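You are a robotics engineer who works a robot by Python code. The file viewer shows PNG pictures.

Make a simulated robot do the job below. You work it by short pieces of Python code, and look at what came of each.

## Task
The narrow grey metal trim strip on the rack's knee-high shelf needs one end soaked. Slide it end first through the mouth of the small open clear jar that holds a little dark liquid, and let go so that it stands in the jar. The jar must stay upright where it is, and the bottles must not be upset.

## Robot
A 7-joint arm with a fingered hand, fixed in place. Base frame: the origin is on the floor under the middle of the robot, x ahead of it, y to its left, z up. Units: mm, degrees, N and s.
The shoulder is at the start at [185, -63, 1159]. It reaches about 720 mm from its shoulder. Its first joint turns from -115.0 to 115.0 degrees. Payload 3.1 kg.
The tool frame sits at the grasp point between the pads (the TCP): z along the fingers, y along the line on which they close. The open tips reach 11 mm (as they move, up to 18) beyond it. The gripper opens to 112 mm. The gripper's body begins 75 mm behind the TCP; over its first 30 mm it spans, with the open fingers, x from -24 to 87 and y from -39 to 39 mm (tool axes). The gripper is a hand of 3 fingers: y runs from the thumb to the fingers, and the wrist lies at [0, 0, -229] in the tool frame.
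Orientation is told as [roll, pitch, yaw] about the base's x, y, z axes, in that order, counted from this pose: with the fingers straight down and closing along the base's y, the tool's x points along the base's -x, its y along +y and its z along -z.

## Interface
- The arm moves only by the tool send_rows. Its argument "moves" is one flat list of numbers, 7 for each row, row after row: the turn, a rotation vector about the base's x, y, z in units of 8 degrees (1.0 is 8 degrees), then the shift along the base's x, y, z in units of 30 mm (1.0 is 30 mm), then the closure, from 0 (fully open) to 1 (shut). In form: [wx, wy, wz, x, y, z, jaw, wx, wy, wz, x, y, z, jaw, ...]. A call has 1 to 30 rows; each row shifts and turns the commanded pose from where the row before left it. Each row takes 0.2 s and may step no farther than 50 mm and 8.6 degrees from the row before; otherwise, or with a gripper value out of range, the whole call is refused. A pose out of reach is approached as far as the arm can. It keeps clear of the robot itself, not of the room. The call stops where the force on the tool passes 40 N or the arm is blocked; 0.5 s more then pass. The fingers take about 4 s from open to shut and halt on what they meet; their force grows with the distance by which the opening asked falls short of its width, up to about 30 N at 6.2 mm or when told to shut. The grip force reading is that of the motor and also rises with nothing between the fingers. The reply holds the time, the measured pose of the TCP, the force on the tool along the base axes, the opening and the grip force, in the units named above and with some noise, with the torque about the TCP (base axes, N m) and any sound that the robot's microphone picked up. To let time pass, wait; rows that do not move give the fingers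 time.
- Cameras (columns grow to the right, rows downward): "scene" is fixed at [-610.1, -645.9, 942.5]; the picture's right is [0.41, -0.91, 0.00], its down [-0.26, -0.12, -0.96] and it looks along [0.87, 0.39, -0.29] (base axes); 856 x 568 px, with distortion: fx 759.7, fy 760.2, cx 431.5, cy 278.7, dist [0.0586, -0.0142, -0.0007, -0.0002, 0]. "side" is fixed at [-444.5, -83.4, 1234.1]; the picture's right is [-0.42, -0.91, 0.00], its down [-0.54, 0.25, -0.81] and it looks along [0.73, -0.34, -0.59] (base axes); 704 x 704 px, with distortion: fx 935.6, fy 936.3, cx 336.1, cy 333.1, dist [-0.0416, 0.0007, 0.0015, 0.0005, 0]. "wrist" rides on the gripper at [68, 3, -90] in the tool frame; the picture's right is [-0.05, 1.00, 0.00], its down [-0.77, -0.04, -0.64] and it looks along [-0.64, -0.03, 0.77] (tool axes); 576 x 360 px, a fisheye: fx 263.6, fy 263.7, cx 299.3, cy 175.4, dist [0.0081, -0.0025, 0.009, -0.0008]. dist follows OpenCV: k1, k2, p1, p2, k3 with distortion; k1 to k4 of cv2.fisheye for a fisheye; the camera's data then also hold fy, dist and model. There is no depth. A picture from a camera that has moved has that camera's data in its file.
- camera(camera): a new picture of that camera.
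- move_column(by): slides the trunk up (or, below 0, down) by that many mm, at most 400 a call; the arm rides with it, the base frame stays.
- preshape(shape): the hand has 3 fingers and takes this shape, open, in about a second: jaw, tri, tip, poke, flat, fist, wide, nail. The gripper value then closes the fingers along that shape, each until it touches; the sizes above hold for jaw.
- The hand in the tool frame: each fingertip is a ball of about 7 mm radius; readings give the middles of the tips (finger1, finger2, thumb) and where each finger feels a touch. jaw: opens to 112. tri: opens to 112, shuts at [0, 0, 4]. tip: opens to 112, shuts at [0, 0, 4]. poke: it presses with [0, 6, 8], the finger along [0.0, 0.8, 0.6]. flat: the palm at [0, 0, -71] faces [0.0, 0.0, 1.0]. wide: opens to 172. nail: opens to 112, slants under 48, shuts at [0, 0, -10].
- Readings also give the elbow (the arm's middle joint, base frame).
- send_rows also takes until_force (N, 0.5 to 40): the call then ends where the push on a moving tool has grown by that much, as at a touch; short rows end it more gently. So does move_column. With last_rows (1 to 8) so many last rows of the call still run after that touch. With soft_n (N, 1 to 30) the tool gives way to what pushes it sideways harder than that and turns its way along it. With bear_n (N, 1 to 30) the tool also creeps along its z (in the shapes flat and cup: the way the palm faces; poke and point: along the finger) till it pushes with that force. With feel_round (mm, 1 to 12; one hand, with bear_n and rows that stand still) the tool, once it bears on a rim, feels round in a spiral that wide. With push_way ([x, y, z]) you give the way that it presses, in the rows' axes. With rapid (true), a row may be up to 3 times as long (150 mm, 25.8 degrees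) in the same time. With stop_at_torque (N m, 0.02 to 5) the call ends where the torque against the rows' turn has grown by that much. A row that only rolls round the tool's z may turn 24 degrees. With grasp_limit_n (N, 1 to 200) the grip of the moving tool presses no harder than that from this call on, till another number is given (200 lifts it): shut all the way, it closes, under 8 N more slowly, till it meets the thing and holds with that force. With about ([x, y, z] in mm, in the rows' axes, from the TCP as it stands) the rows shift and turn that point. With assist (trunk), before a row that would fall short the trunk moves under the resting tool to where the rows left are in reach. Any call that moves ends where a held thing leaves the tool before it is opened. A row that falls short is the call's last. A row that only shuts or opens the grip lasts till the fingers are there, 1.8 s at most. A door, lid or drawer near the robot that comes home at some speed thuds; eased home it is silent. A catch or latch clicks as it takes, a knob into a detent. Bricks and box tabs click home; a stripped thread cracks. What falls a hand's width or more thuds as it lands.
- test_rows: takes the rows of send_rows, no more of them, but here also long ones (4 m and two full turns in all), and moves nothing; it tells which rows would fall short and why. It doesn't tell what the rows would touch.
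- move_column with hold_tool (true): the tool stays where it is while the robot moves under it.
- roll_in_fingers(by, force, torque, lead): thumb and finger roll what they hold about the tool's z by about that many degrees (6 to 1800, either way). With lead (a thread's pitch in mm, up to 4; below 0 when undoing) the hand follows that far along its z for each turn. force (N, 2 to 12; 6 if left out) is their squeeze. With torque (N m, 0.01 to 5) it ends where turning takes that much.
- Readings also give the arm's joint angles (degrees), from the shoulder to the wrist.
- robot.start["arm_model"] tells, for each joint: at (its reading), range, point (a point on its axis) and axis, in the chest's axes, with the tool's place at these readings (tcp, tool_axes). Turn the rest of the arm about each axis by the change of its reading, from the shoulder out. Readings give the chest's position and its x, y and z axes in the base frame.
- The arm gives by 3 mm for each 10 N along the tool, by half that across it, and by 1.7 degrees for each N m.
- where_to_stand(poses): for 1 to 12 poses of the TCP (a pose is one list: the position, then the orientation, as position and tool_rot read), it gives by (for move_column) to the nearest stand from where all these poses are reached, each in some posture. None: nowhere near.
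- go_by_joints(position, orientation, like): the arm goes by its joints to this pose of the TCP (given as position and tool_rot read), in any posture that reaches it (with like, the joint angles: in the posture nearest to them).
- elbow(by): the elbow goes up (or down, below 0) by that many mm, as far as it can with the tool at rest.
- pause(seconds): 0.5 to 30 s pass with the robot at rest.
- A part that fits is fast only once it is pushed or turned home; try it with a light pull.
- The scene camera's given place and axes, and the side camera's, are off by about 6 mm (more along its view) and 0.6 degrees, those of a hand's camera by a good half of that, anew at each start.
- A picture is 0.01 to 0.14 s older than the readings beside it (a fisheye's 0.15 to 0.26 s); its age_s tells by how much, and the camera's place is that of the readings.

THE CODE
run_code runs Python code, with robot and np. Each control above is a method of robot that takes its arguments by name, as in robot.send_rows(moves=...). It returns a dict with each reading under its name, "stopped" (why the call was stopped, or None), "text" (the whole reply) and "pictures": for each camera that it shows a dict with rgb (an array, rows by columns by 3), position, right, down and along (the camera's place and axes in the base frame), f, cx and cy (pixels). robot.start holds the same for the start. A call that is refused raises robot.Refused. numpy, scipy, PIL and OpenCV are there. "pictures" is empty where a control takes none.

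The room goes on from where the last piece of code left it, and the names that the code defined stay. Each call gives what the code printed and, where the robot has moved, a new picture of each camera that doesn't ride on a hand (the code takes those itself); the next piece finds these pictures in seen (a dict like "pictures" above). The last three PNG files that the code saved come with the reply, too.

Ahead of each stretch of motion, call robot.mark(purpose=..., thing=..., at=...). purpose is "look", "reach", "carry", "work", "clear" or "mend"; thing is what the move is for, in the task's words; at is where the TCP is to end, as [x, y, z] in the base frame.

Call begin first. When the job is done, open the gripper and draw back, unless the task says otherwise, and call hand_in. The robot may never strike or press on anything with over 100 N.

Request:
begin()

```text
The code runs in /workdir/runs/start0.
time_s: 0.0
position: [149.5, -253.3, 900.5]
tool_rot: [0.0, 0.1, -0.1]
wrist_force: [-0.6, 0.1, -0.4]
ft_torque: [0.0, 0.0, 0.0]
width: 111.9
finger_force: 0.1
shape: jaw
fingertips: [[9.9, 61.9, 5.0], [-10.2, 61.5, 4.5], [-0.8, -63.4, 4.2]]
joint angles: [26.7, 74.3, 33.8, 146.1, -116.5, -0.1, -74.4]
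elbow: [154.8, -221.2, 1355.8]
trunk travel left (down, up): [-756.0, 234.0]
chest position: [0.9, -0.5, 1179.3]
chest axes: [[1.0, 0.0, -0.0003], [0.0, 1.0, 0.0006], [0.0003, -0.0006, 1.0]]
at 0 s; pictures: scene, side
```

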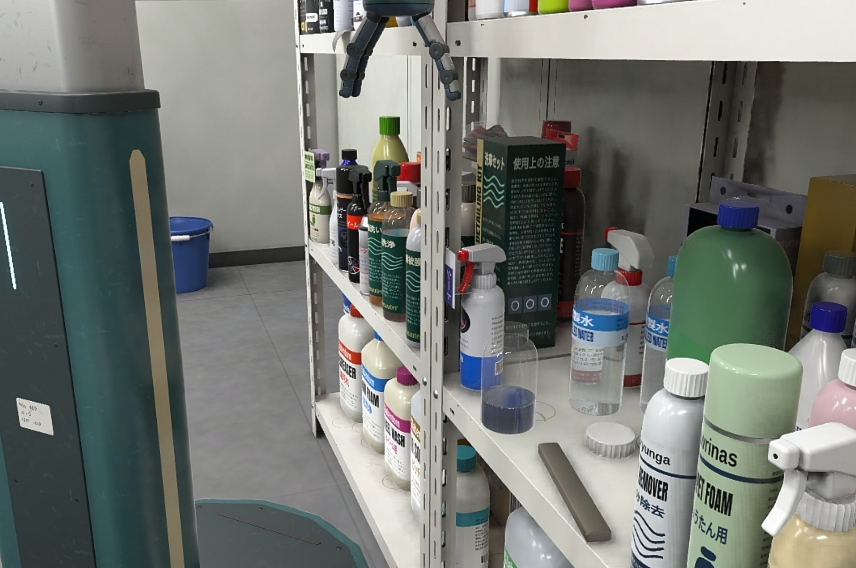

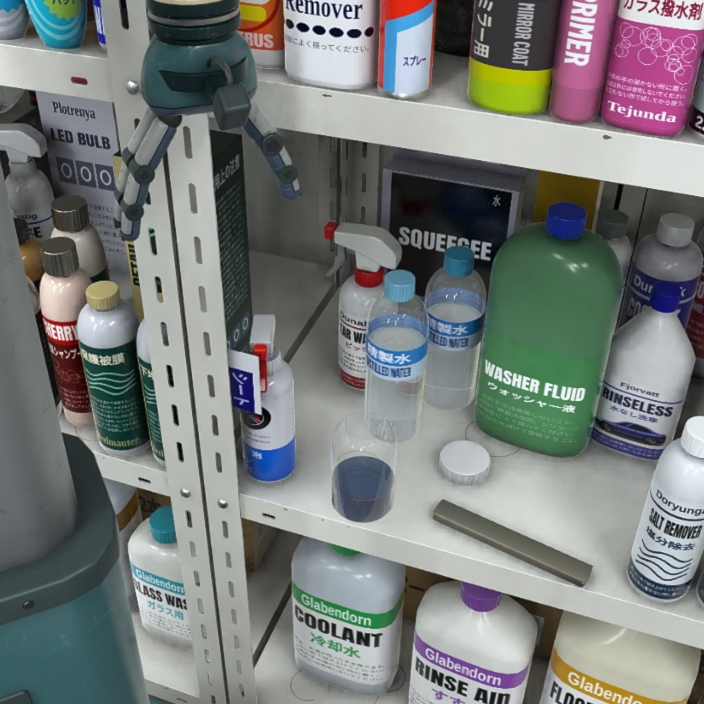

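```python
import numpy as np, cv2
from PIL import Image
s=robot.start
print(s.keys())
for k,v in s.items():
    if k not in('pictures',): print(k,v)
for n,p in s['pictures'].items():
    print(n,{k:(v if k!='rgb' else v.shape) for k,v in p.items()})
```

```text
dict_keys(['stopped', 'text', 'time_s', 'position', 'tool_rot', 'wrist_force', 'ft_torque', 'width', 'finger_force', 'shape', 'fingertips', 'joint angles', 'elbow', 'trunk travel left (down, up)', 'chest position', 'chest axes', 'pictures', 'arm_model'])
stopped None
text time_s: 0.0
position: [149.5, -253.3, 900.5]
tool_rot: [0.0, 0.1, -0.1]
wrist_force: [-0.6, 0.1, -0.4]
ft_torque: [0.0, 0.0, 0.0]
width: 111.9
finger_force: 0.1
shape: jaw
fingertips: [[9.9, 61.9, 5.0], [-10.2, 61.5, 4.5], [-0.8, -63.4, 4.2]]
joint angles: [26.7, 74.3, 33.8, 146.1, -116.5, -0.1, -74.4]
elbow: [154.8, -221.2, 1355.8]
trunk travel left (down, up): [-756.0, 234.0]
chest position: [0.9, -0.5, 1179.3]
chest axes: [[1.0, 0.0, -0.0003], [0.0, 1.0, 0.0006], [0.0003, -0.0006, 1.0]]
time_s 0.0
position [149.5, -253.3, 900.5]
tool_rot [0.0, 0.1, -0.1]
wrist_force [-0.6, 0.1, -0.4]
ft_torque [0.0, 0.0, 0.0]
width 111.9
finger_force 0.1
shape jaw
fingertips [[9.9, 61.9, 5.0], [-10.2, 61.5, 4.5], [-0.8, -63.4, 4.2]]
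joint angles [26.7, 74.3, 33.8, 146.1, -116.5, -0.1, -74.4]
elbow [154.8, -221.2, 1355.8]
trunk travel left (down, up) [-756.0, 234.0]
chest position [0.9, -0.5, 1179.3]
chest axes [[1.0, 0.0, -0.0003], [0.0, 1.0, 0.0006], [0.0003, -0.0006, 1.0]]
arm_model {'at': [26.66, 74.26, 33.76, 146.13, -116.5, -0.08, -74.43], 'range': [[-112.0, 112.0], [-135.0, 135.0], [-18.0, 155.0], [2.0, 147.0], [-164.0, 164.0], [-115.0, 115.0], [-172.0, 172.0]], 'point': [[59.7, 0.6, -99.9], [184.8, -62.2, -19.8], [184.8, -62.2, 0.2], [154.7, -217.9, 177.5], [148.4, -250.8, 104.9], [148.3, -251.2, -49.6], [148.4, -251.4, -119.6]], 'axis': [[0.0003, -0.0006, -1.0], [0.0003, -0.0006, -1.0], [0.9819, -0.1895, 0.0004], [0.9819, -0.1895, 0.0004], [-0.0001, -0.0024, -1.0], [-0.2686, 0.9633, -0.0023], [0.0013, -0.002, -1.0]], 'slides': [False, False, False, False, False, False, False], 'tcp': [148.6, -251.7, -278.4], 'tool_axes': [[-1.0, -0.0001, -0.0013], [-0.0001, 1.0, -0.002], [0.0013, -0.002, -1.0]]}
scene {'position': array([-610.1, -645.9,  942.5]), 'right': array([ 0.412 , -0.9112,  0.    ]), 'down': array([-0.26  , -0.1176, -0.9584]), 'along': array([ 0.8733,  0.3949, -0.2854]), 'f': 759.7, 'cx': 431.5, 'cy': 278.7, 'fy': 760.2, 'dist': array([ 0.0586, -0.0142, -0.0007, -0.0002,  0.    ]), 'model': 'radial', 'age_s': 0.048, 'rgb': (568, 856, 3)}
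wrist {'position': array([  80.2, -250.1,  989.9]), 'right': array([4.600e-02, 9.989e-01, 4.000e-04]), 'down': array([ 0.7703, -0.0357,  0.6368]), 'along': array([ 0.6361, -0.0289, -0.7711]), 'f': 263.6, 'cx': 299.3, 'cy': 175.4, 'fy': 263.7, 'dist': array([ 0.0081, -0.0025,  0.009 , -0.0008]), 'model': 'fisheye', 'age_s': 0.225, 'rgb': (360, 576, 3)}
side {'position': array([-444.5,  -83.4, 1234.1]), 'right': array([-0.4161, -0.9093,  0.    ]), 'down': array([-0.5372,  0.2458, -0.8069]), 'along': array([ 0.7337, -0.3357, -0.5907]), 'f': 935.6, 'cx': 336.1, 'cy': 333.1, 'fy': 936.3, 'dist': array([-0.0416,  0.0007,  0.0015,  0.0005,  0.    ]), 'model': 'radial', 'age_s': 0.02, 'rgb': (704, 704, 3)}
at 0 s; pictures: none, as the robot has not moved
```

```python
P0=s['pictures']
def crop(p,x0,y0,x1,y1,k,name,grid=True):
    im=p['rgb'][y0:y1,x0:x1]
    im=cv2.resize(im,None,fx=k,fy=k,interpolation=cv2.INTER_CUBIC).copy()
    if grid:
        st=20 if (x1-x0)>130 else 10
        for x in range((x0//st+1)*st,x1,st):
            X=int((x-x0+0.5)*k); cv2.line(im,(X,0),(X,8),(255,0,0),1); cv2.putText(im,str(x),(X-12,20),0,0.4,(255,0,0),1)
        for y in range((y0//st+1)*st,y1,st):
            Y=int((y-y0+0.5)*k); cv2.line(im,(0,Y),(8,Y),(255,0,0),1); cv2.putText(im,str(y),(10,Y+4),0,0.4,(255,0,0),1)
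    Image.fromarray(im).save(name); return im
crop(P0['scene'],440,290,680,560,4,'a.png')
crop(P0['side'],310,380,620,610,4,'b.png')
crop(P0['wrist'],0,0,576,360,2,'c.png')
```

```text
at 0 s; pictures: a.png, b.png, c.png
```

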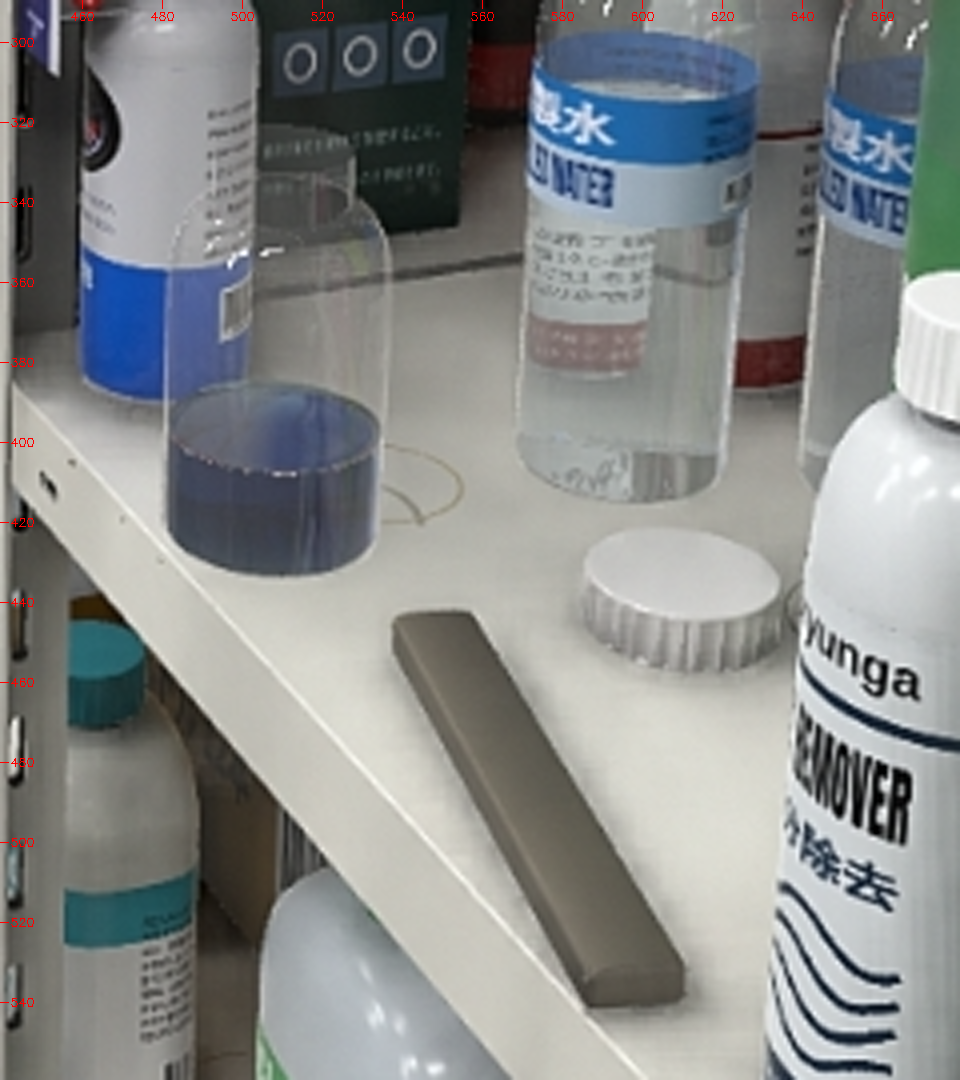

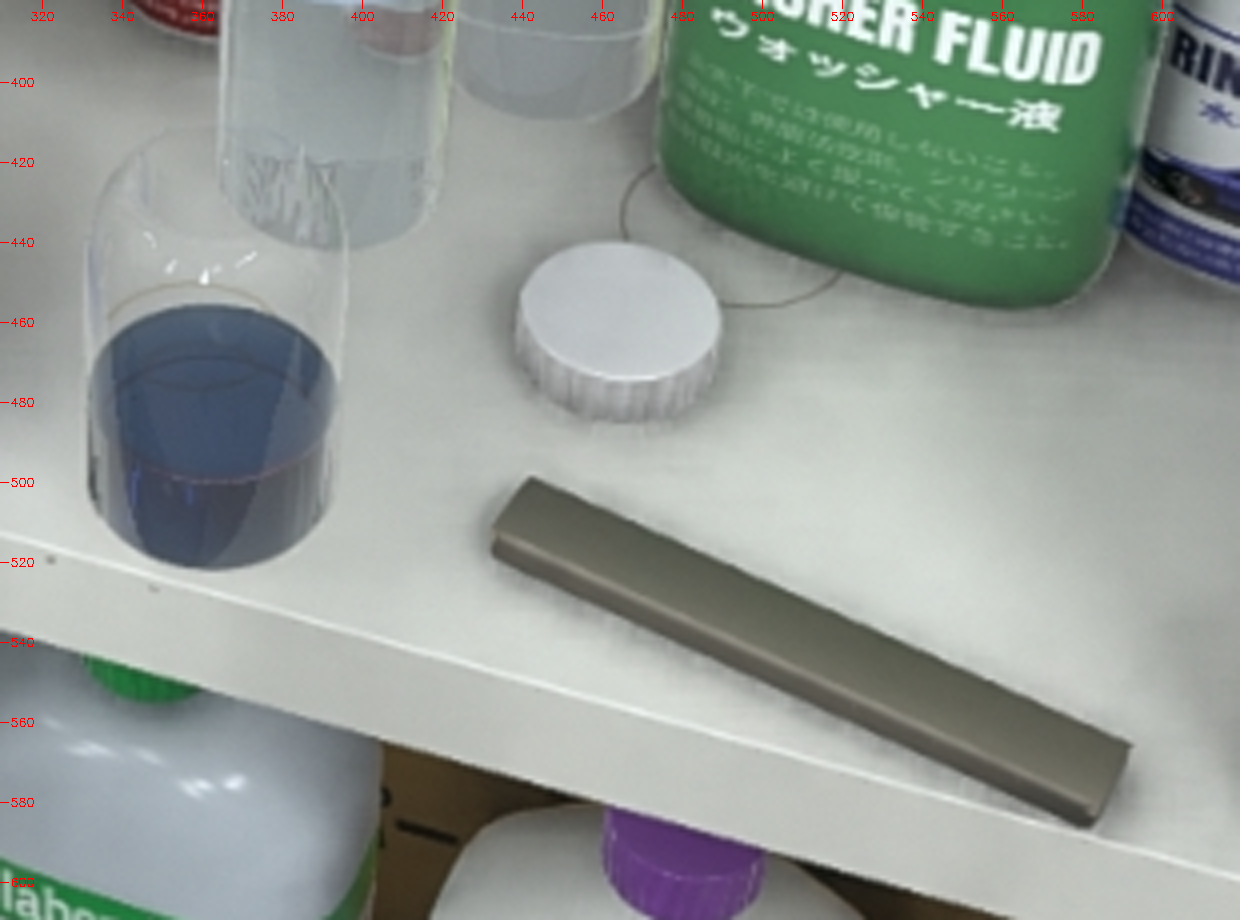

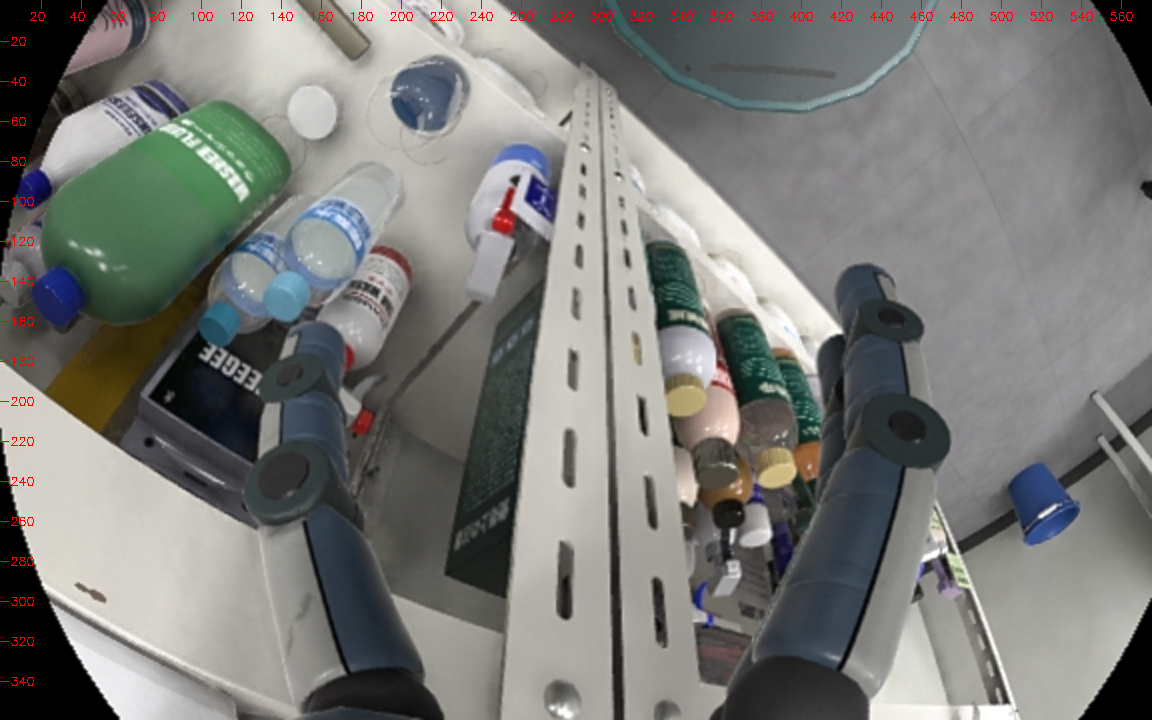

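```python
def KD(p):
    K=np.array([[p['f'],0,p['cx']],[0,p['fy'],p['cy']],[0,0,1.]]); return K,np.array(p['dist'],float)
def Rm(p): return np.array([p['right'],p['down'],p['along']],float)
def ray(p,u,v):
    K,D=KD(p); pt=np.array([[[u,v]]],float)
    n=cv2.fisheye.undistortPoints(pt,K,D) if p['model']=='fisheye' else cv2.undistortPoints(pt,K,D)
    d=Rm(p).T@np.array([n[0,0,0],n[0,0,1],1.]); return np.array(p['position'],float),d/np.linalg.norm(d)
def proj(p,X):
    X=np.atleast_2d(np.array(X,float)); K,D=KD(p)
    c=(X-np.array(p['position']))@Rm(p).T
    if p['model']=='fisheye':
        r=np.hypot(c[:,0],c[:,1]); th=np.arctan2(r,c[:,2]); td=th*(1+D[0]*th**2+D[1]*th**4+D[2]*th**6+D[3]*th**8)
        return np.c_[K[0,0]*td*c[:,0]/np.maximum(r,1e-9)+K[0,2],K[1,1]*td*c[:,1]/np.maximum(r,1e-9)+K[1,2]]
    return cv2.projectPoints(c,np.zeros(3),np.zeros(3),K,D)[0][:,0]
def tri(obs):
    A=np.zeros((3,3));b=np.zeros(3);rs=[]
    for p,u,v in obs:
        o,d=ray(p,u,v);M=np.eye(3)-np.outer(d,d);A+=M;b+=M@o;rs.append((o,M))
    X=np.linalg.solve(A,b)
    return X.round(1),[round(float(np.linalg.norm(M@(X-o))),1) for o,M in rs]
def onz(p,u,v,z):
    o,d=ray(p,u,v); return (o+d*(z-o[2])/d[2]).round(1)
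sc,sd,wr=P0['scene'],P0['side'],P0['wrist']
A=lambda x,y:(sc,440+x/4-.5,290+y/4-.5)
B=lambda x,y:(sd,310+x/4-.5,380+y/4-.5)
C=lambda x,y:(wr,x/2-.5,y/2-.5)
print('strip far end top outer',tri([A(394,622),B(493,532),C(357,58)]))
print('strip far end top inner',tri([A(470,612),B(532,478)]))
print('strip near end bottom outer',tri([A(585,1005),B(1091,826)]))
print('strip near end top inner',tri([A(682,966),B(1132,745)]))
print('cap',tri([A(681,573),B(620,310),C(313,112)]))
print('liquid top',tri([A(274,428),B(211,392)]))
print('green cap',tri([(sc,738,204),(sd,566,211),C(52,297)]))
print('blue cap',tri([(sc,605,251),(sd,399,277),C(286,297)]))
```

```text
strip far end top outer (array([ 111.2, -450.3,  535.7]), [3.9, 7.8, 11.4])
strip far end top inner (array([ 121.7, -462.8,  534.2]), [2.3, 2.3])
strip near end bottom outer (array([ -25.7, -529.5,  527.6]), [1.7, 1.7])
strip near end top inner (array([ -14.9, -547.8,  535.8]), [1.9, 1.9])
cap (array([ 155.6, -512.1,  542.5]), [1.5, 3.9, 2.8])
liquid top (array([ 164.2, -391.8,  556.2]), [2.5, 2.5])
green cap (array([ 177.2, -612.7,  800.6]), [2.0, 4.0, 3.1])
blue cap (array([ 248.1, -474.3,  721.4]), [3.2, 4.4, 4.2])
at 0 s; pictures: none, as the robot has not moved
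```

```python
def cropc(p,x0,y0,x1,y1,k,name,lo=None,hi=None):
    q=dict(p); a=p['rgb'].astype(float); sub=a[y0:y1,x0:x1]
    lo=np.percentile(sub,2) if lo is None else lo; hi=np.percentile(sub,99) if hi is None else hi
    q['rgb']=np.clip((a-lo)/(hi-lo)*255,0,255).astype(np.uint8); return crop(q,x0,y0,x1,y1,k,name)
cropc(sc,470,310,550,440,8,'a.png')
cropc(sd,320,400,410,530,8,'b.png',120,220)
cropc(wr,140,0,260,100,8,'c.png')
```

```text
at 0 s; pictures: a.png, b.png, c.png
```

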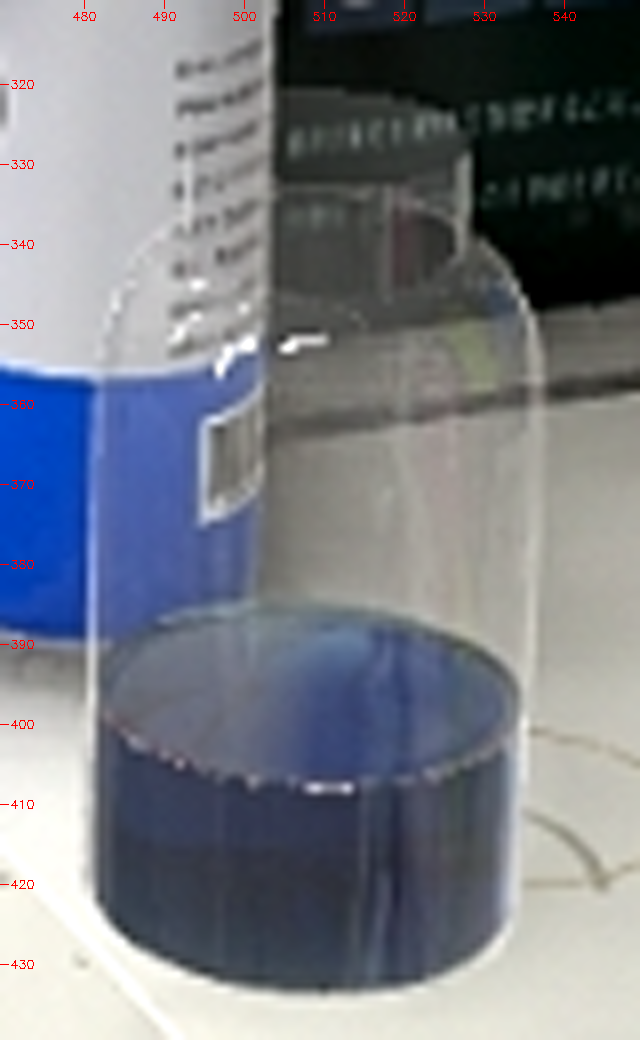

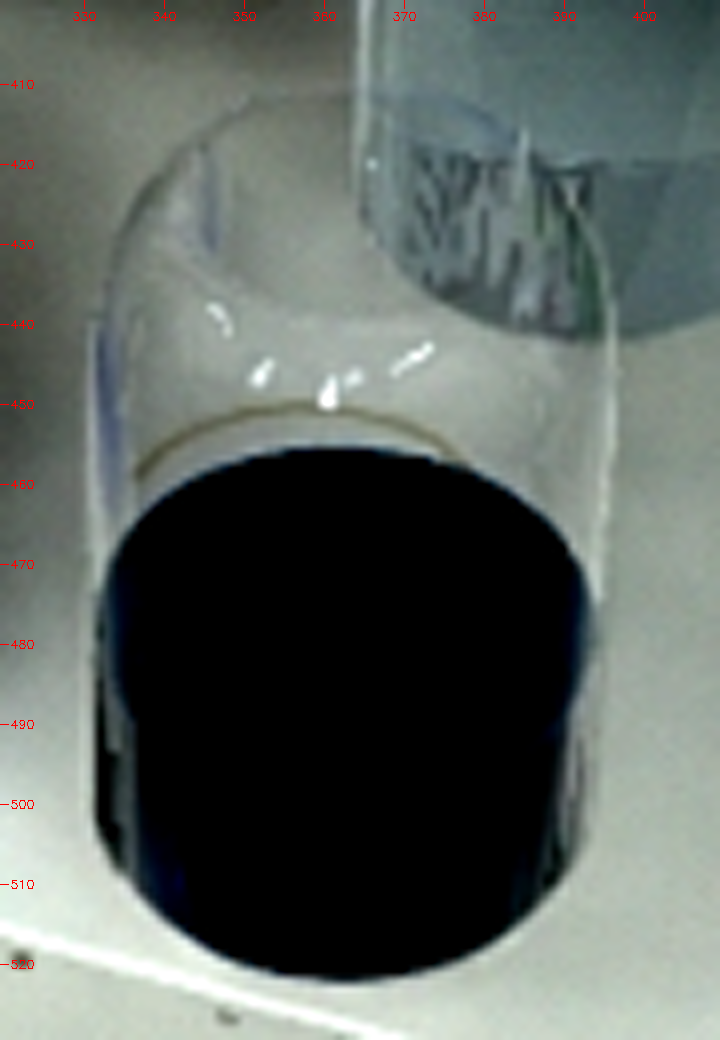

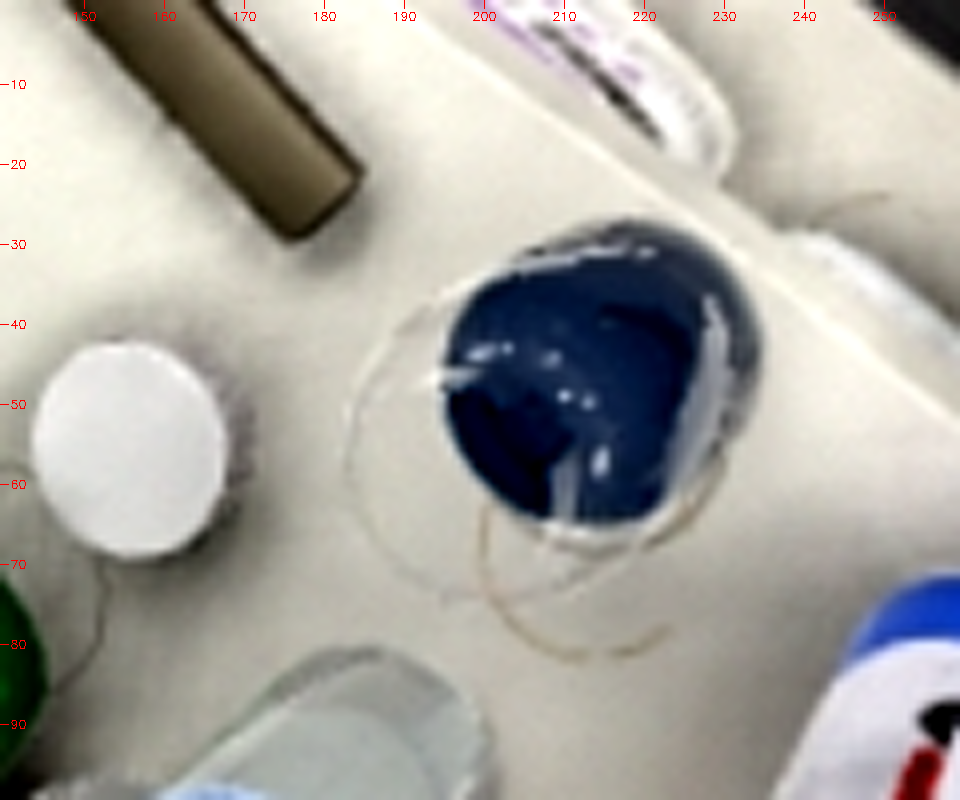

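```python
def avg(cam,n=8):
    ps=[robot.camera(camera=cam)['pictures'][cam] for _ in range(n)]
    q=dict(ps[-1]); q['rgb']=np.mean([p['rgb'].astype(float) for p in ps],0).round().astype(np.uint8)
    for k in('position','right','down','along'): q[k]=np.mean([p[k] for p in ps],0)
    return q
sc,sd,wr=avg('scene'),avg('side'),avg('wrist')
print(wr['position'],wr['along'])
crop(sc,310,0,530,130,5,'a.png')
crop(sd,100,0,340,260,4,'b.png')
crop(sc,400,330,520,450,8,'c.png')
```

```text
[  80.2 -250.1  989.9] [ 0.6361 -0.0289 -0.7711]
at 0 s; pictures: a.png, b.png, c.png
```

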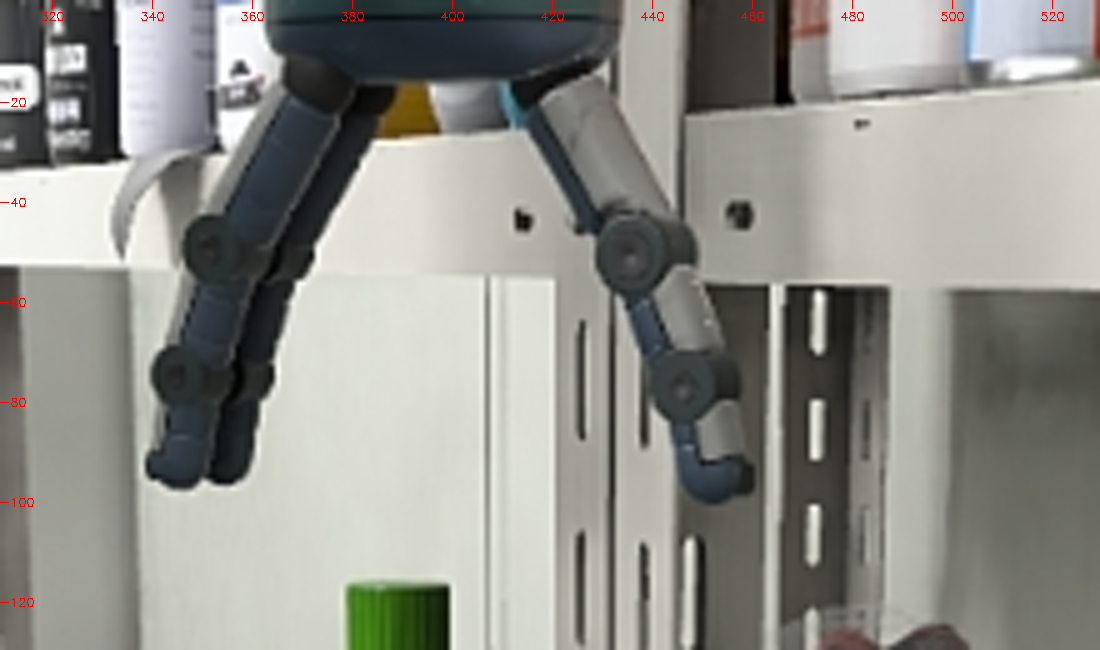

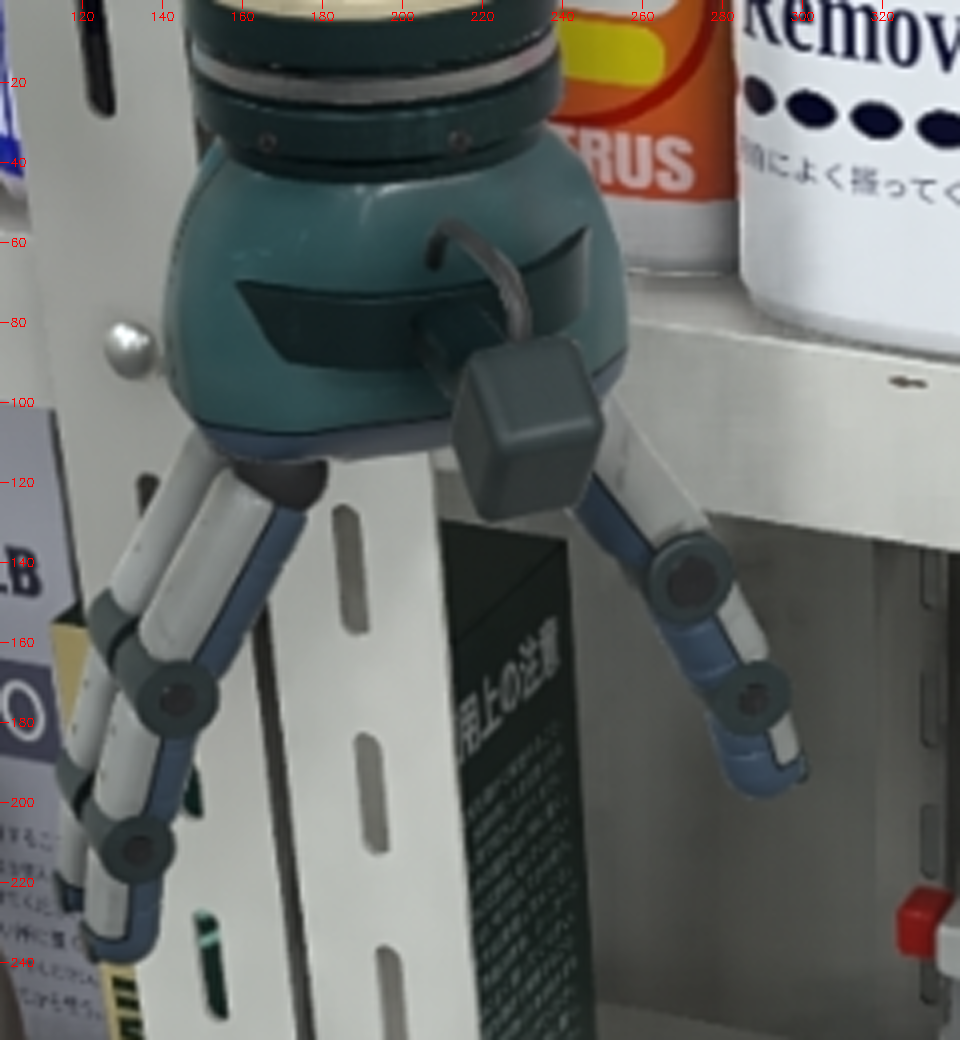

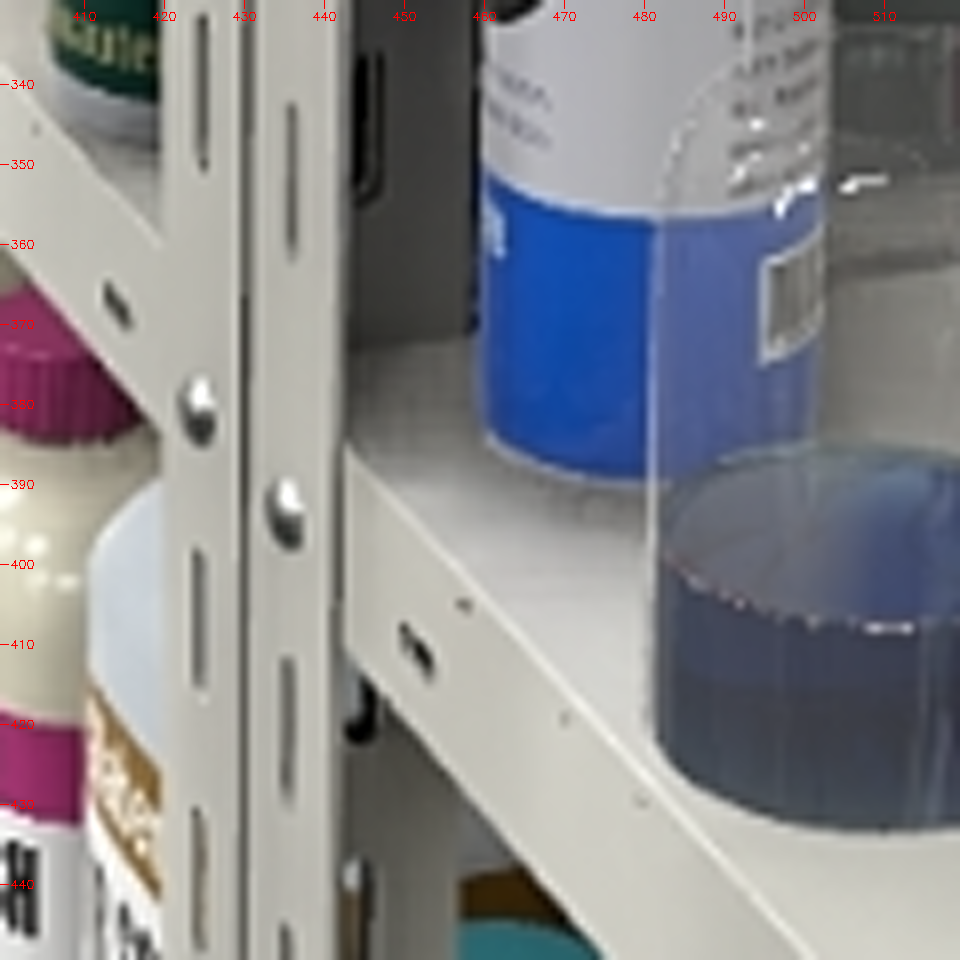

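```python
crop(sd,130,460,370,560,5,'a.png')
crop(wr,240,20,340,110,10,'b.png')
crop(wr,0,130,360,360,3,'c.png')
```

```text
at 0 s; pictures: a.png, b.png, c.png
```

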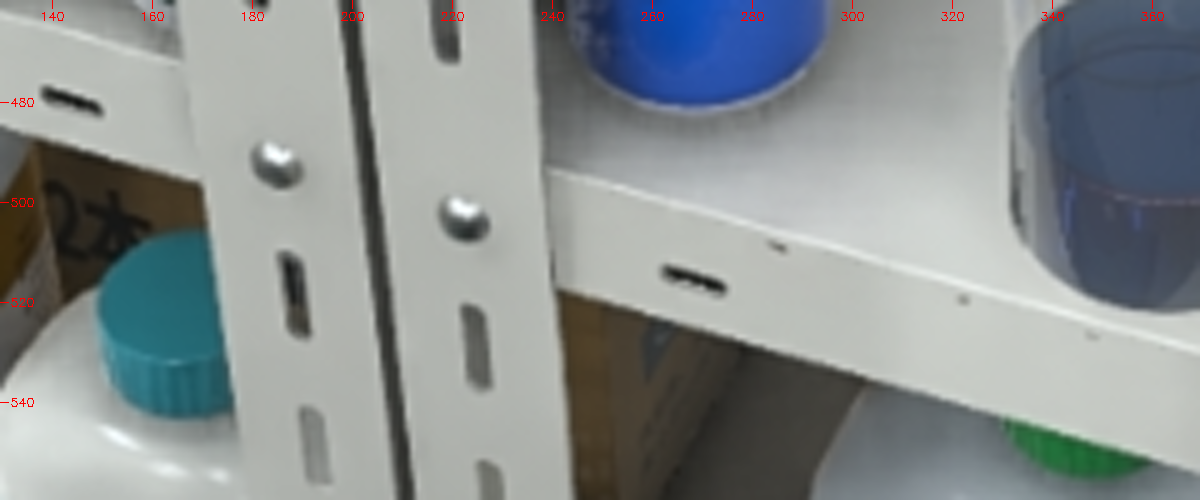

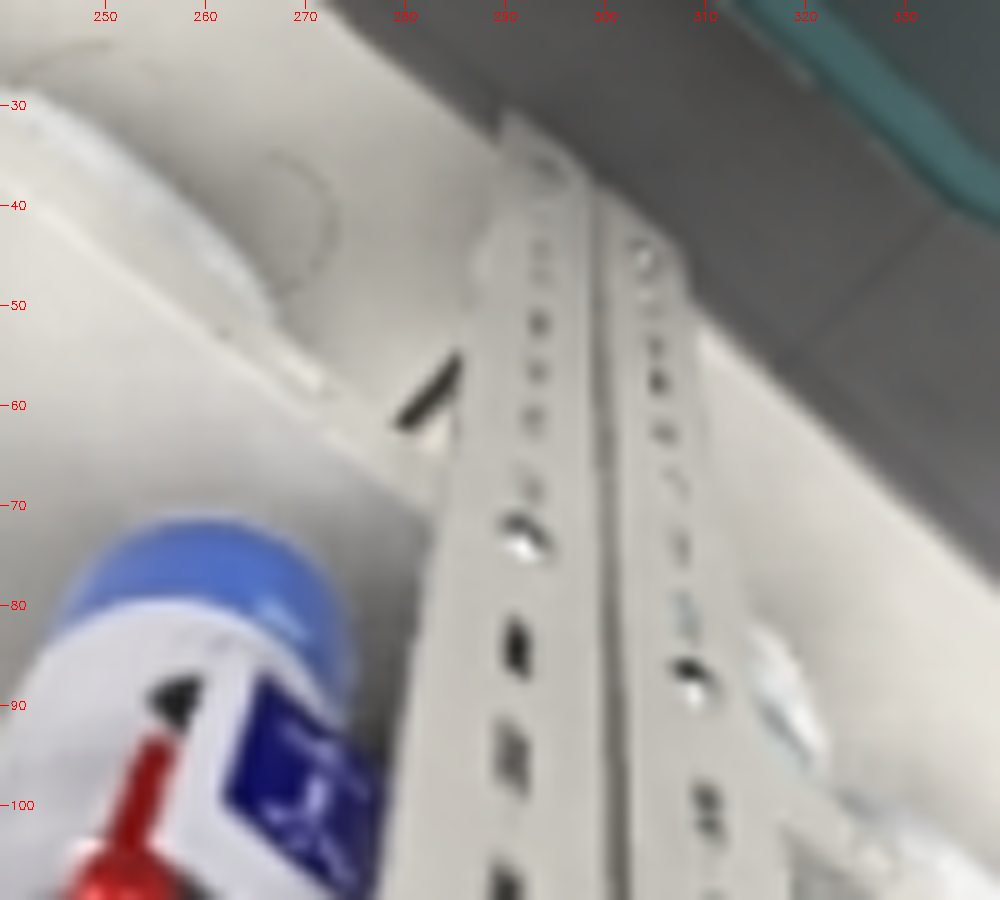

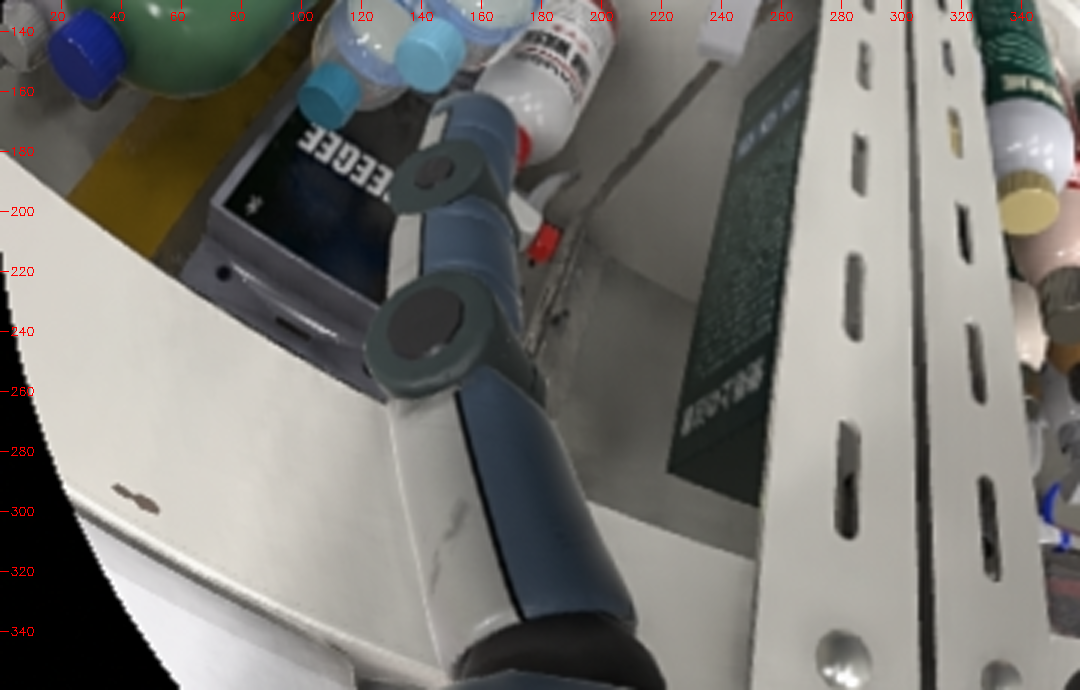

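```python
from scipy.optimize import least_squares
from scipy.spatial.transform import Rotation as Ro
def f(x0,y0,k): return lambda x,y:(x0+x/k-.5,y0+y/k-.5)
s1=f(400,330,8);s2=f(310,0,5);s3=f(440,290,4);s4=f(470,310,8)
d1=f(130,460,5);d2=f(100,0,4);d3=f(310,380,4)
w1=f(240,20,10);w2=f(0,130,3);w3=f(0,0,2);w4=f(140,0,8)
R0=np.diag([-1.,1,-1])
def Rtool(rot): return Ro.from_euler('xyz',rot,degrees=True).as_matrix()@R0
def rot_of(R): return Ro.from_matrix(R@R0.T).as_euler('xyz',degrees=True)
Rt=Rtool(s['tool_rot']);tp=np.array(s['position'])
tips=[tp+Rt@np.array(t) for t in s['fingertips']]
pts={'boltR':{0:s1(287,514),1:d1(464,218),2:w1(526,538)},
'boltL':{0:s1(199,411),1:d1(277,165),2:w1(693,684)},
'slotR':{0:s1(417,650),1:d1(694,280)},
'slotL':{0:s1(118,305),1:d1(72,101)},
'st1':{0:s1(464,604),1:d1(778,246),2:w1(225,336)},
'st2':{0:s1(567,717),1:d1(964,299)},
'st3':{0:s1(642,800),1:d1(1092,334)},
'ust':{0:s2(862,123),1:d2(908,382),2:w2(135,499)},
'thumb':{0:s2(711,476),1:d2(757,765)},
'f1':{0:s2(180,463),1:d2(123,928)},
'tk1':{0:s2(684,388),1:d2(752,699),2:w2(434,172)},
'tk2':{0:s2(631,254),1:d2(690,580),2:w2(424,321)},
'fk1':{0:s2(176,376),1:d2(138,851),2:w3(891,316)},
'fk2':{0:s2(210,246),1:d2(177,699),2:w3(907,426)},
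'cap':{0:s3(681,573),1:d3(620,310),2:w4(130,448)},
'sFO':{0:s3(393,622),1:d3(493,532),2:w4(360,178)},
'sFI':{0:s3(471,613),1:d3(532,478),2:w4(290,243)},
'sNOb':{0:s3(585,1005),1:d3(1091,826)},
'sNI':{0:s3(682,966),1:d3(1132,745)},
'liq':{0:s4(309,696),1:d3(211,392)},
}
known={'thumb':tips[2],'f1':tips[0]}
cams=[sc,sd,wr]
def adj(p,x):
    q=dict(p);R=Ro.from_rotvec(np.radians(x[3:6])).as_matrix()
    q['position']=np.array(p['position'])+x[:3]
    for k in('right','down','along'): q[k]=R@np.array(p[k])
    return q
names=list(pts)
X0=np.concatenate([tri([(cams[c],*uv) for c,uv in pts[n].items()])[0] for n in names])
def res(x):
    cs=[adj(cams[i],x[6*i:6*i+6]) for i in range(3)];X=x[18:].reshape(-1,3);r=[]
    for n,Xi in zip(names,X):
        for c,uv in pts[n].items(): r+=list((proj(cs[c],Xi)[0]-uv)/0.6)
        if n in known: r+=list((Xi-known[n])/1.0)
    for i,(a,b) in enumerate([(5,.45),(5,.45),(2.5,.3)]): r+=list(x[6*i:6*i+3]/a)+list(x[6*i+3:6*i+6]/b)
    return np.array(r)
o=least_squares(res,np.r_[np.zeros(18),X0],loss='soft_l1')
xc=o.x[:18].reshape(3,6);print(xc.round(2),o.cost)
SC,SD,WR=[adj(cams[i],xc[i]) for i in range(3)]
XP=dict(zip(names,o.x[18:].reshape(-1,3)))
for n in names: print(n,XP[n].round(1),[ (proj([SC,SD,WR][c],XP[n])[0]-uv).round(1).tolist() for c,uv in pts[n].items()])
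print(known)
```

```text
[[-9.01 -0.14  0.56 -0.36  0.05  0.35]
 [ 2.89  0.03 -4.23 -0.1   0.21 -0.1 ]
 [-0.07  3.07 -3.84  0.31 -0.02  0.14]] 8.372310476633983
boltR [ 231.8 -263.5  501. ] [[0.1, -0.2], [0.2, 0.2], [0.4, 0.2]]
boltL [ 263.3 -232.3  500.6] [[0.1, -0.1], [0.3, 0.1], [0.8, 0.2]]
slotR [ 197.3 -301.8  499.4] [[-0.1, 0.1], [0.0, -0.1]]
slotL [ 302.2 -197.5  498.7] [[-0.0, 0.0], [0.0, -0.0]]
st1 [ 184.  -315.5  516.4] [[0.1, 0.0], [-0.3, -0.0], [-0.4, -0.2]]
st2 [ 154.6 -344.5  516.9] [[-0.1, 0.1], [0.0, -0.1]]
st3 [ 135.3 -364.1  516.8] [[-0.0, 0.0], [0.0, -0.0]]
ust [ 151.4 -348.9  966.9] [[0.2, -0.3], [-0.4, -0.2], [-0.0, -0.3]]
thumb [ 150.  -316.8  896.3] [[0.1, -0.1], [-0.1, 0.1]]
f1 [ 140.  -191.6  896. ] [[0.1, -0.2], [-0.1, 0.3]]
tk1 [ 142.3 -313.4  914.4] [[-0.1, -0.1], [0.2, -0.0], [0.1, 0.0]]
tk2 [ 140.8 -301.5  941. ] [[-0.2, 0.0], [0.2, 0.3], [-0.0, 0.2]]
fk1 [ 133.2 -194.9  914.6] [[-0.2, 0.2], [0.0, -0.2], [-0.0, -0.0]]
fk2 [ 132.6 -204.9  941.7] [[-0.1, 0.3], [0.1, -0.2], [0.0, -0.0]]
cap [ 155.1 -509.9  536.9] [[-0.0, -0.0], [0.0, 0.1], [-0.0, 0.1]]
sFO [ 105.1 -443.2  530.8] [[0.1, -0.0], [-0.3, 0.1], [-0.5, -0.1]]
sFI [ 116.5 -461.3  531.9] [[-0.2, 0.2], [0.0, -0.2], [-0.0, -0.0]]
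sNOb [ -29.  -528.6  524.2] [[0.2, -0.2], [-0.1, 0.3]]
sNI [ -18.2 -546.9  532.6] [[-0.1, 0.1], [0.0, -0.1]]
liq [ 157.4 -390.   554.7] [[-0.1, 0.1], [0.0, -0.1]]
{'thumb': array([ 150.18201338, -316.7012869 ,  896.29861013]), 'f1': array([ 139.69933935, -191.38280032,  895.51728637])}
at 0 s; pictures: none, as the robot has not moved
```

```python
ea=np.array([1,1,0])/2**.5; en=np.array([1,-1,0])/2**.5; D0=353.0
def rk(X): X=np.array(X);return np.array([X@ea,X@en-D0,X[...,2]]).T.round(1)
def unrk(a,d,z): return ea*a+en*(d+D0)+np.array([0,0,z])
def ond(p,u,v,d=0):
    o,r=ray(p,u,v);return o+r*(d+D0-o@en)/(r@en)
for n in names: print(n,rk(XP[n]))
print('lip bottom',rk(ond(SD,*d2(900,541))),rk(ond(SC,*s2(900,287))),rk(ond(SC,850,62)))
print('lip top',rk(ond(SD,*d2(900,363))),rk(ond(SC,*s2(900,96))))
print('shelf edge',rk(ond(SD,*d1(900,261))),rk(ond(SC,*s1(600,725))),rk(ond(SD,*d3(900,787))),rk(ond(SC,*s3(500,927))))
crop(sc,565,505,625,555,16,'a.png')
crop(sd,560,380,704,620,4,'b.png')
crop(sc,610,320,856,568,4,'c.png')
```

```text
boltR [-22.4  -2.7 501. ]
boltL [ 21.9  -2.5 500.6]
slotR [-7.390e+01 -1.000e-01  4.994e+02]
slotL [7.400e+01 4.000e-01 4.987e+02]
st1 [-9.300e+01  2.000e-01  5.164e+02]
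st2 [-1.343e+02 -1.000e-01  5.169e+02]
st3 [-1.617e+02  1.000e-01  5.168e+02]
ust [-1.396e+02  8.000e-01  9.669e+02]
thumb [-118.   -22.9  896.3]
f1 [ -36.5 -118.5  896. ]
tk1 [-121.   -30.8  914.4]
tk2 [-113.6  -40.2  941. ]
fk1 [ -43.6 -121.   914.6]
fk2 [ -51.1 -114.3  941.7]
cap [-250.9  117.2  536.9]
sFO [-239.1   34.7  530.8]
sFI [-243.8   55.6  531.9]
sNOb [-3.943e+02  2.000e-01  5.242e+02]
sNI [-399.6   20.8  532.6]
liq [-164.5   34.1  554.7]
lip bottom [-138.5    0.   935.7] [-161.6   -0.   935. ] [-592.    0.  936.]
lip top [-138.6   -0.   970.6] [-159.     0.   971.2]
shelf edge [-120.3    0.   522.5] [-146.4   -0.   521.5] [-349.9   -0.   520.1] [-357.5    0.   520.1]
at 0 s; pictures: a.png, b.png, c.png
```

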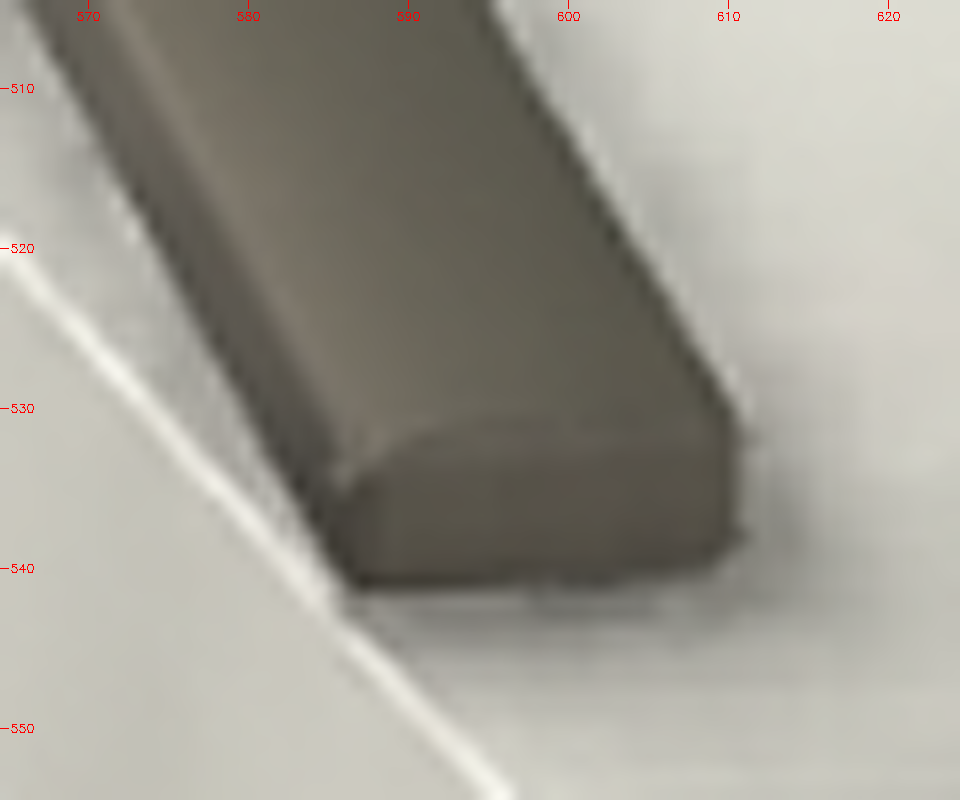

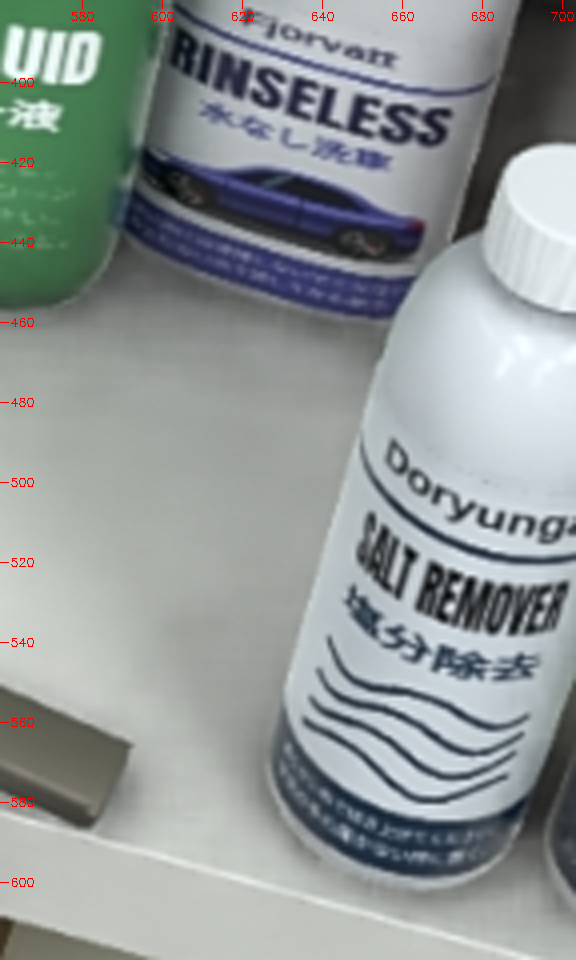

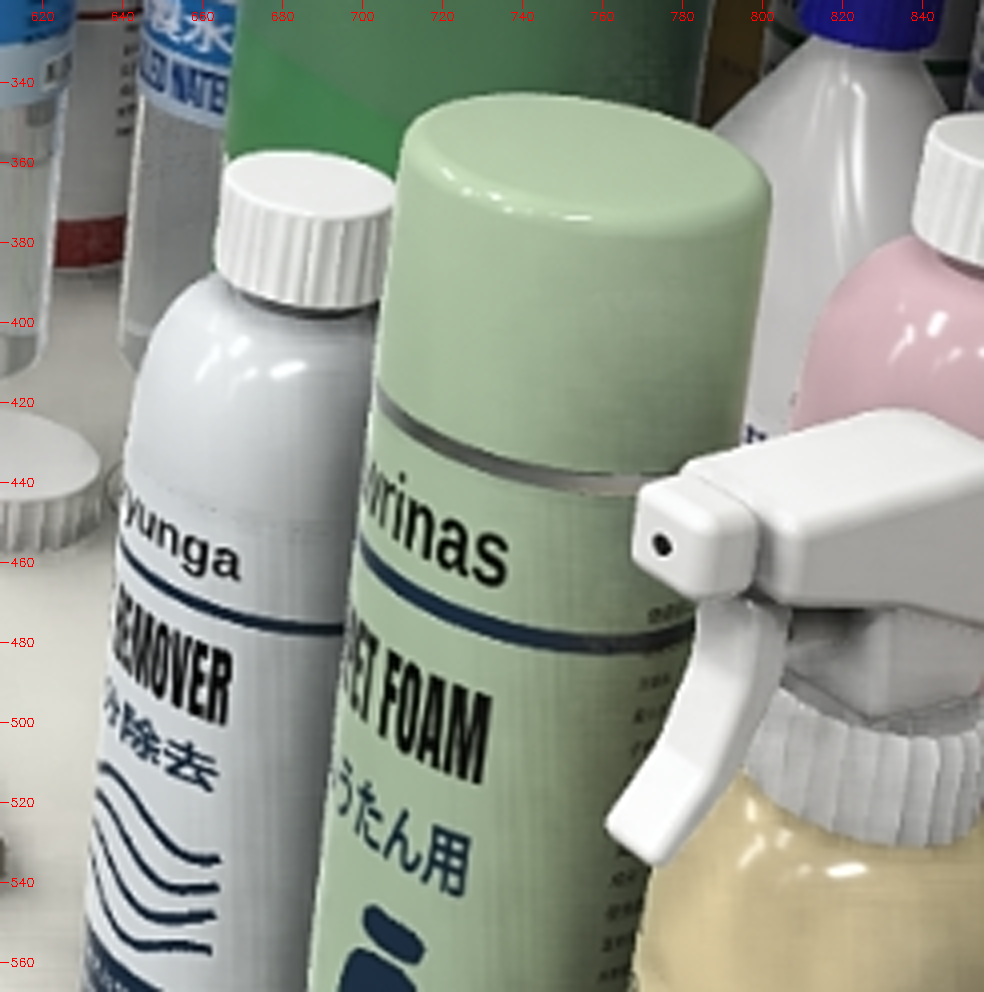

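```python
np.set_printoptions(suppress=True,precision=2)
ZS=522.5
s5=f(610,320,4);d5=f(560,380,4);s6=f(565,505,16)
X,e=tri([(SC,*s5(310,185)),(SD,*d5(570,193))]);print('salt cap',rk(X),e)
print('salt base',rk(onz(SD,*d5(270,770),ZS+4)),rk(onz(SD,*d5(410,892),ZS+2)),rk(onz(SD,*d5(520,830),ZS+4)))
print('green base',[rk(onz(SD,*d3(*q),ZS+2)) for q in [(665,180),(800,262),(1000,308),(1110,250)]])
print('green cap',rk(tri([(SC,738,204),(SD,566,211),(WR,*w3(52,297))])[0]))
print('water cap',rk(tri([(SC,605,251),(SD,399,277),(WR,*w3(286,297))])[0]))
print('rinseless base',[rk(onz(SD,*d5(*q),ZS+2)) for q in [(130,240),(250,295),(380,320)]])
print('spray base',rk(onz(SD,*d1(700,110),ZS)),'spray nozzle',rk(tri([(SC,463,255),(SD,260,351),(WR,*w3(503,222))])[0]))
print('strip end',[rk(onz(SC,*s6(*q),ZS)) for q in [(350,590),(740,548)]], [rk(onz(SD,*d3(*q),ZS)) for q in [(493,553),(1091,826)]])
def circ(c,r,z,n=60):
    t=np.linspace(0,2*np.pi,n);return np.c_[c[0]+r*np.cos(t),c[1]+r*np.sin(t),np.full(n,z)]
def overlay(p,box,k,curves,name,lo=None,hi=None,dots=True):
    im=cropc(p,*box,k,name,lo,hi)
    for cv in curves:
        uv=(proj(p,cv)-[box[0],box[1]]+.5)*k
        if dots:
            for q in uv: cv2.circle(im,tuple(int(round(t)) for t in q),1,(255,0,0),-1)
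        else: cv2.polylines(im,[uv.round().astype(np.int32)],False,(255,0,0),1)
    Image.fromarray(im).save(name)
J=XP['liq'][:2]
cur=[circ(J,31,ZS+2),circ(J,30,554.7),circ(J,20,632),circ(J,20,618)]
overlay(SC,(470,310,550,440),8,cur,'a.png')
overlay(SD,(320,390,410,530),8,cur,'b.png',100,220)
overlay(WR,(160,10,260,100),10,cur,'c.png')
```

```text
salt cap [-457.5   36.6  712.4] [0.2, 0.2]
salt base [-431.8   29.8  526.5] [-466.5    6.7  524.5] [-489.    31.9  526.5]
green base [array([-247.8,  185.7,  524.5]), array([-290.4,  165.9,  524.5]), array([-345. ,  166.9,  524.5]), array([-369.8,  200.5,  524.5])]
green cap [-306.3  202.6  797. ]
water cap [-158.7  153.6  718. ]
rinseless base [array([-374.4,  206.5,  524.5]), array([-408.4,  195.8,  524.5]), array([-442.6,  198.1,  524.5])]
spray base [-65.3  24.7 522.5] spray nozzle [-68.5  14.2 703.5]
strip end [array([-393.4,    1.3,  522.5]), array([-397.3,   24. ,  522.5])] [array([-239.7,   35.8,  522.5]), array([-394.4,    2. ,  522.5])]
at 0 s; pictures: a.png, b.png, c.png
```

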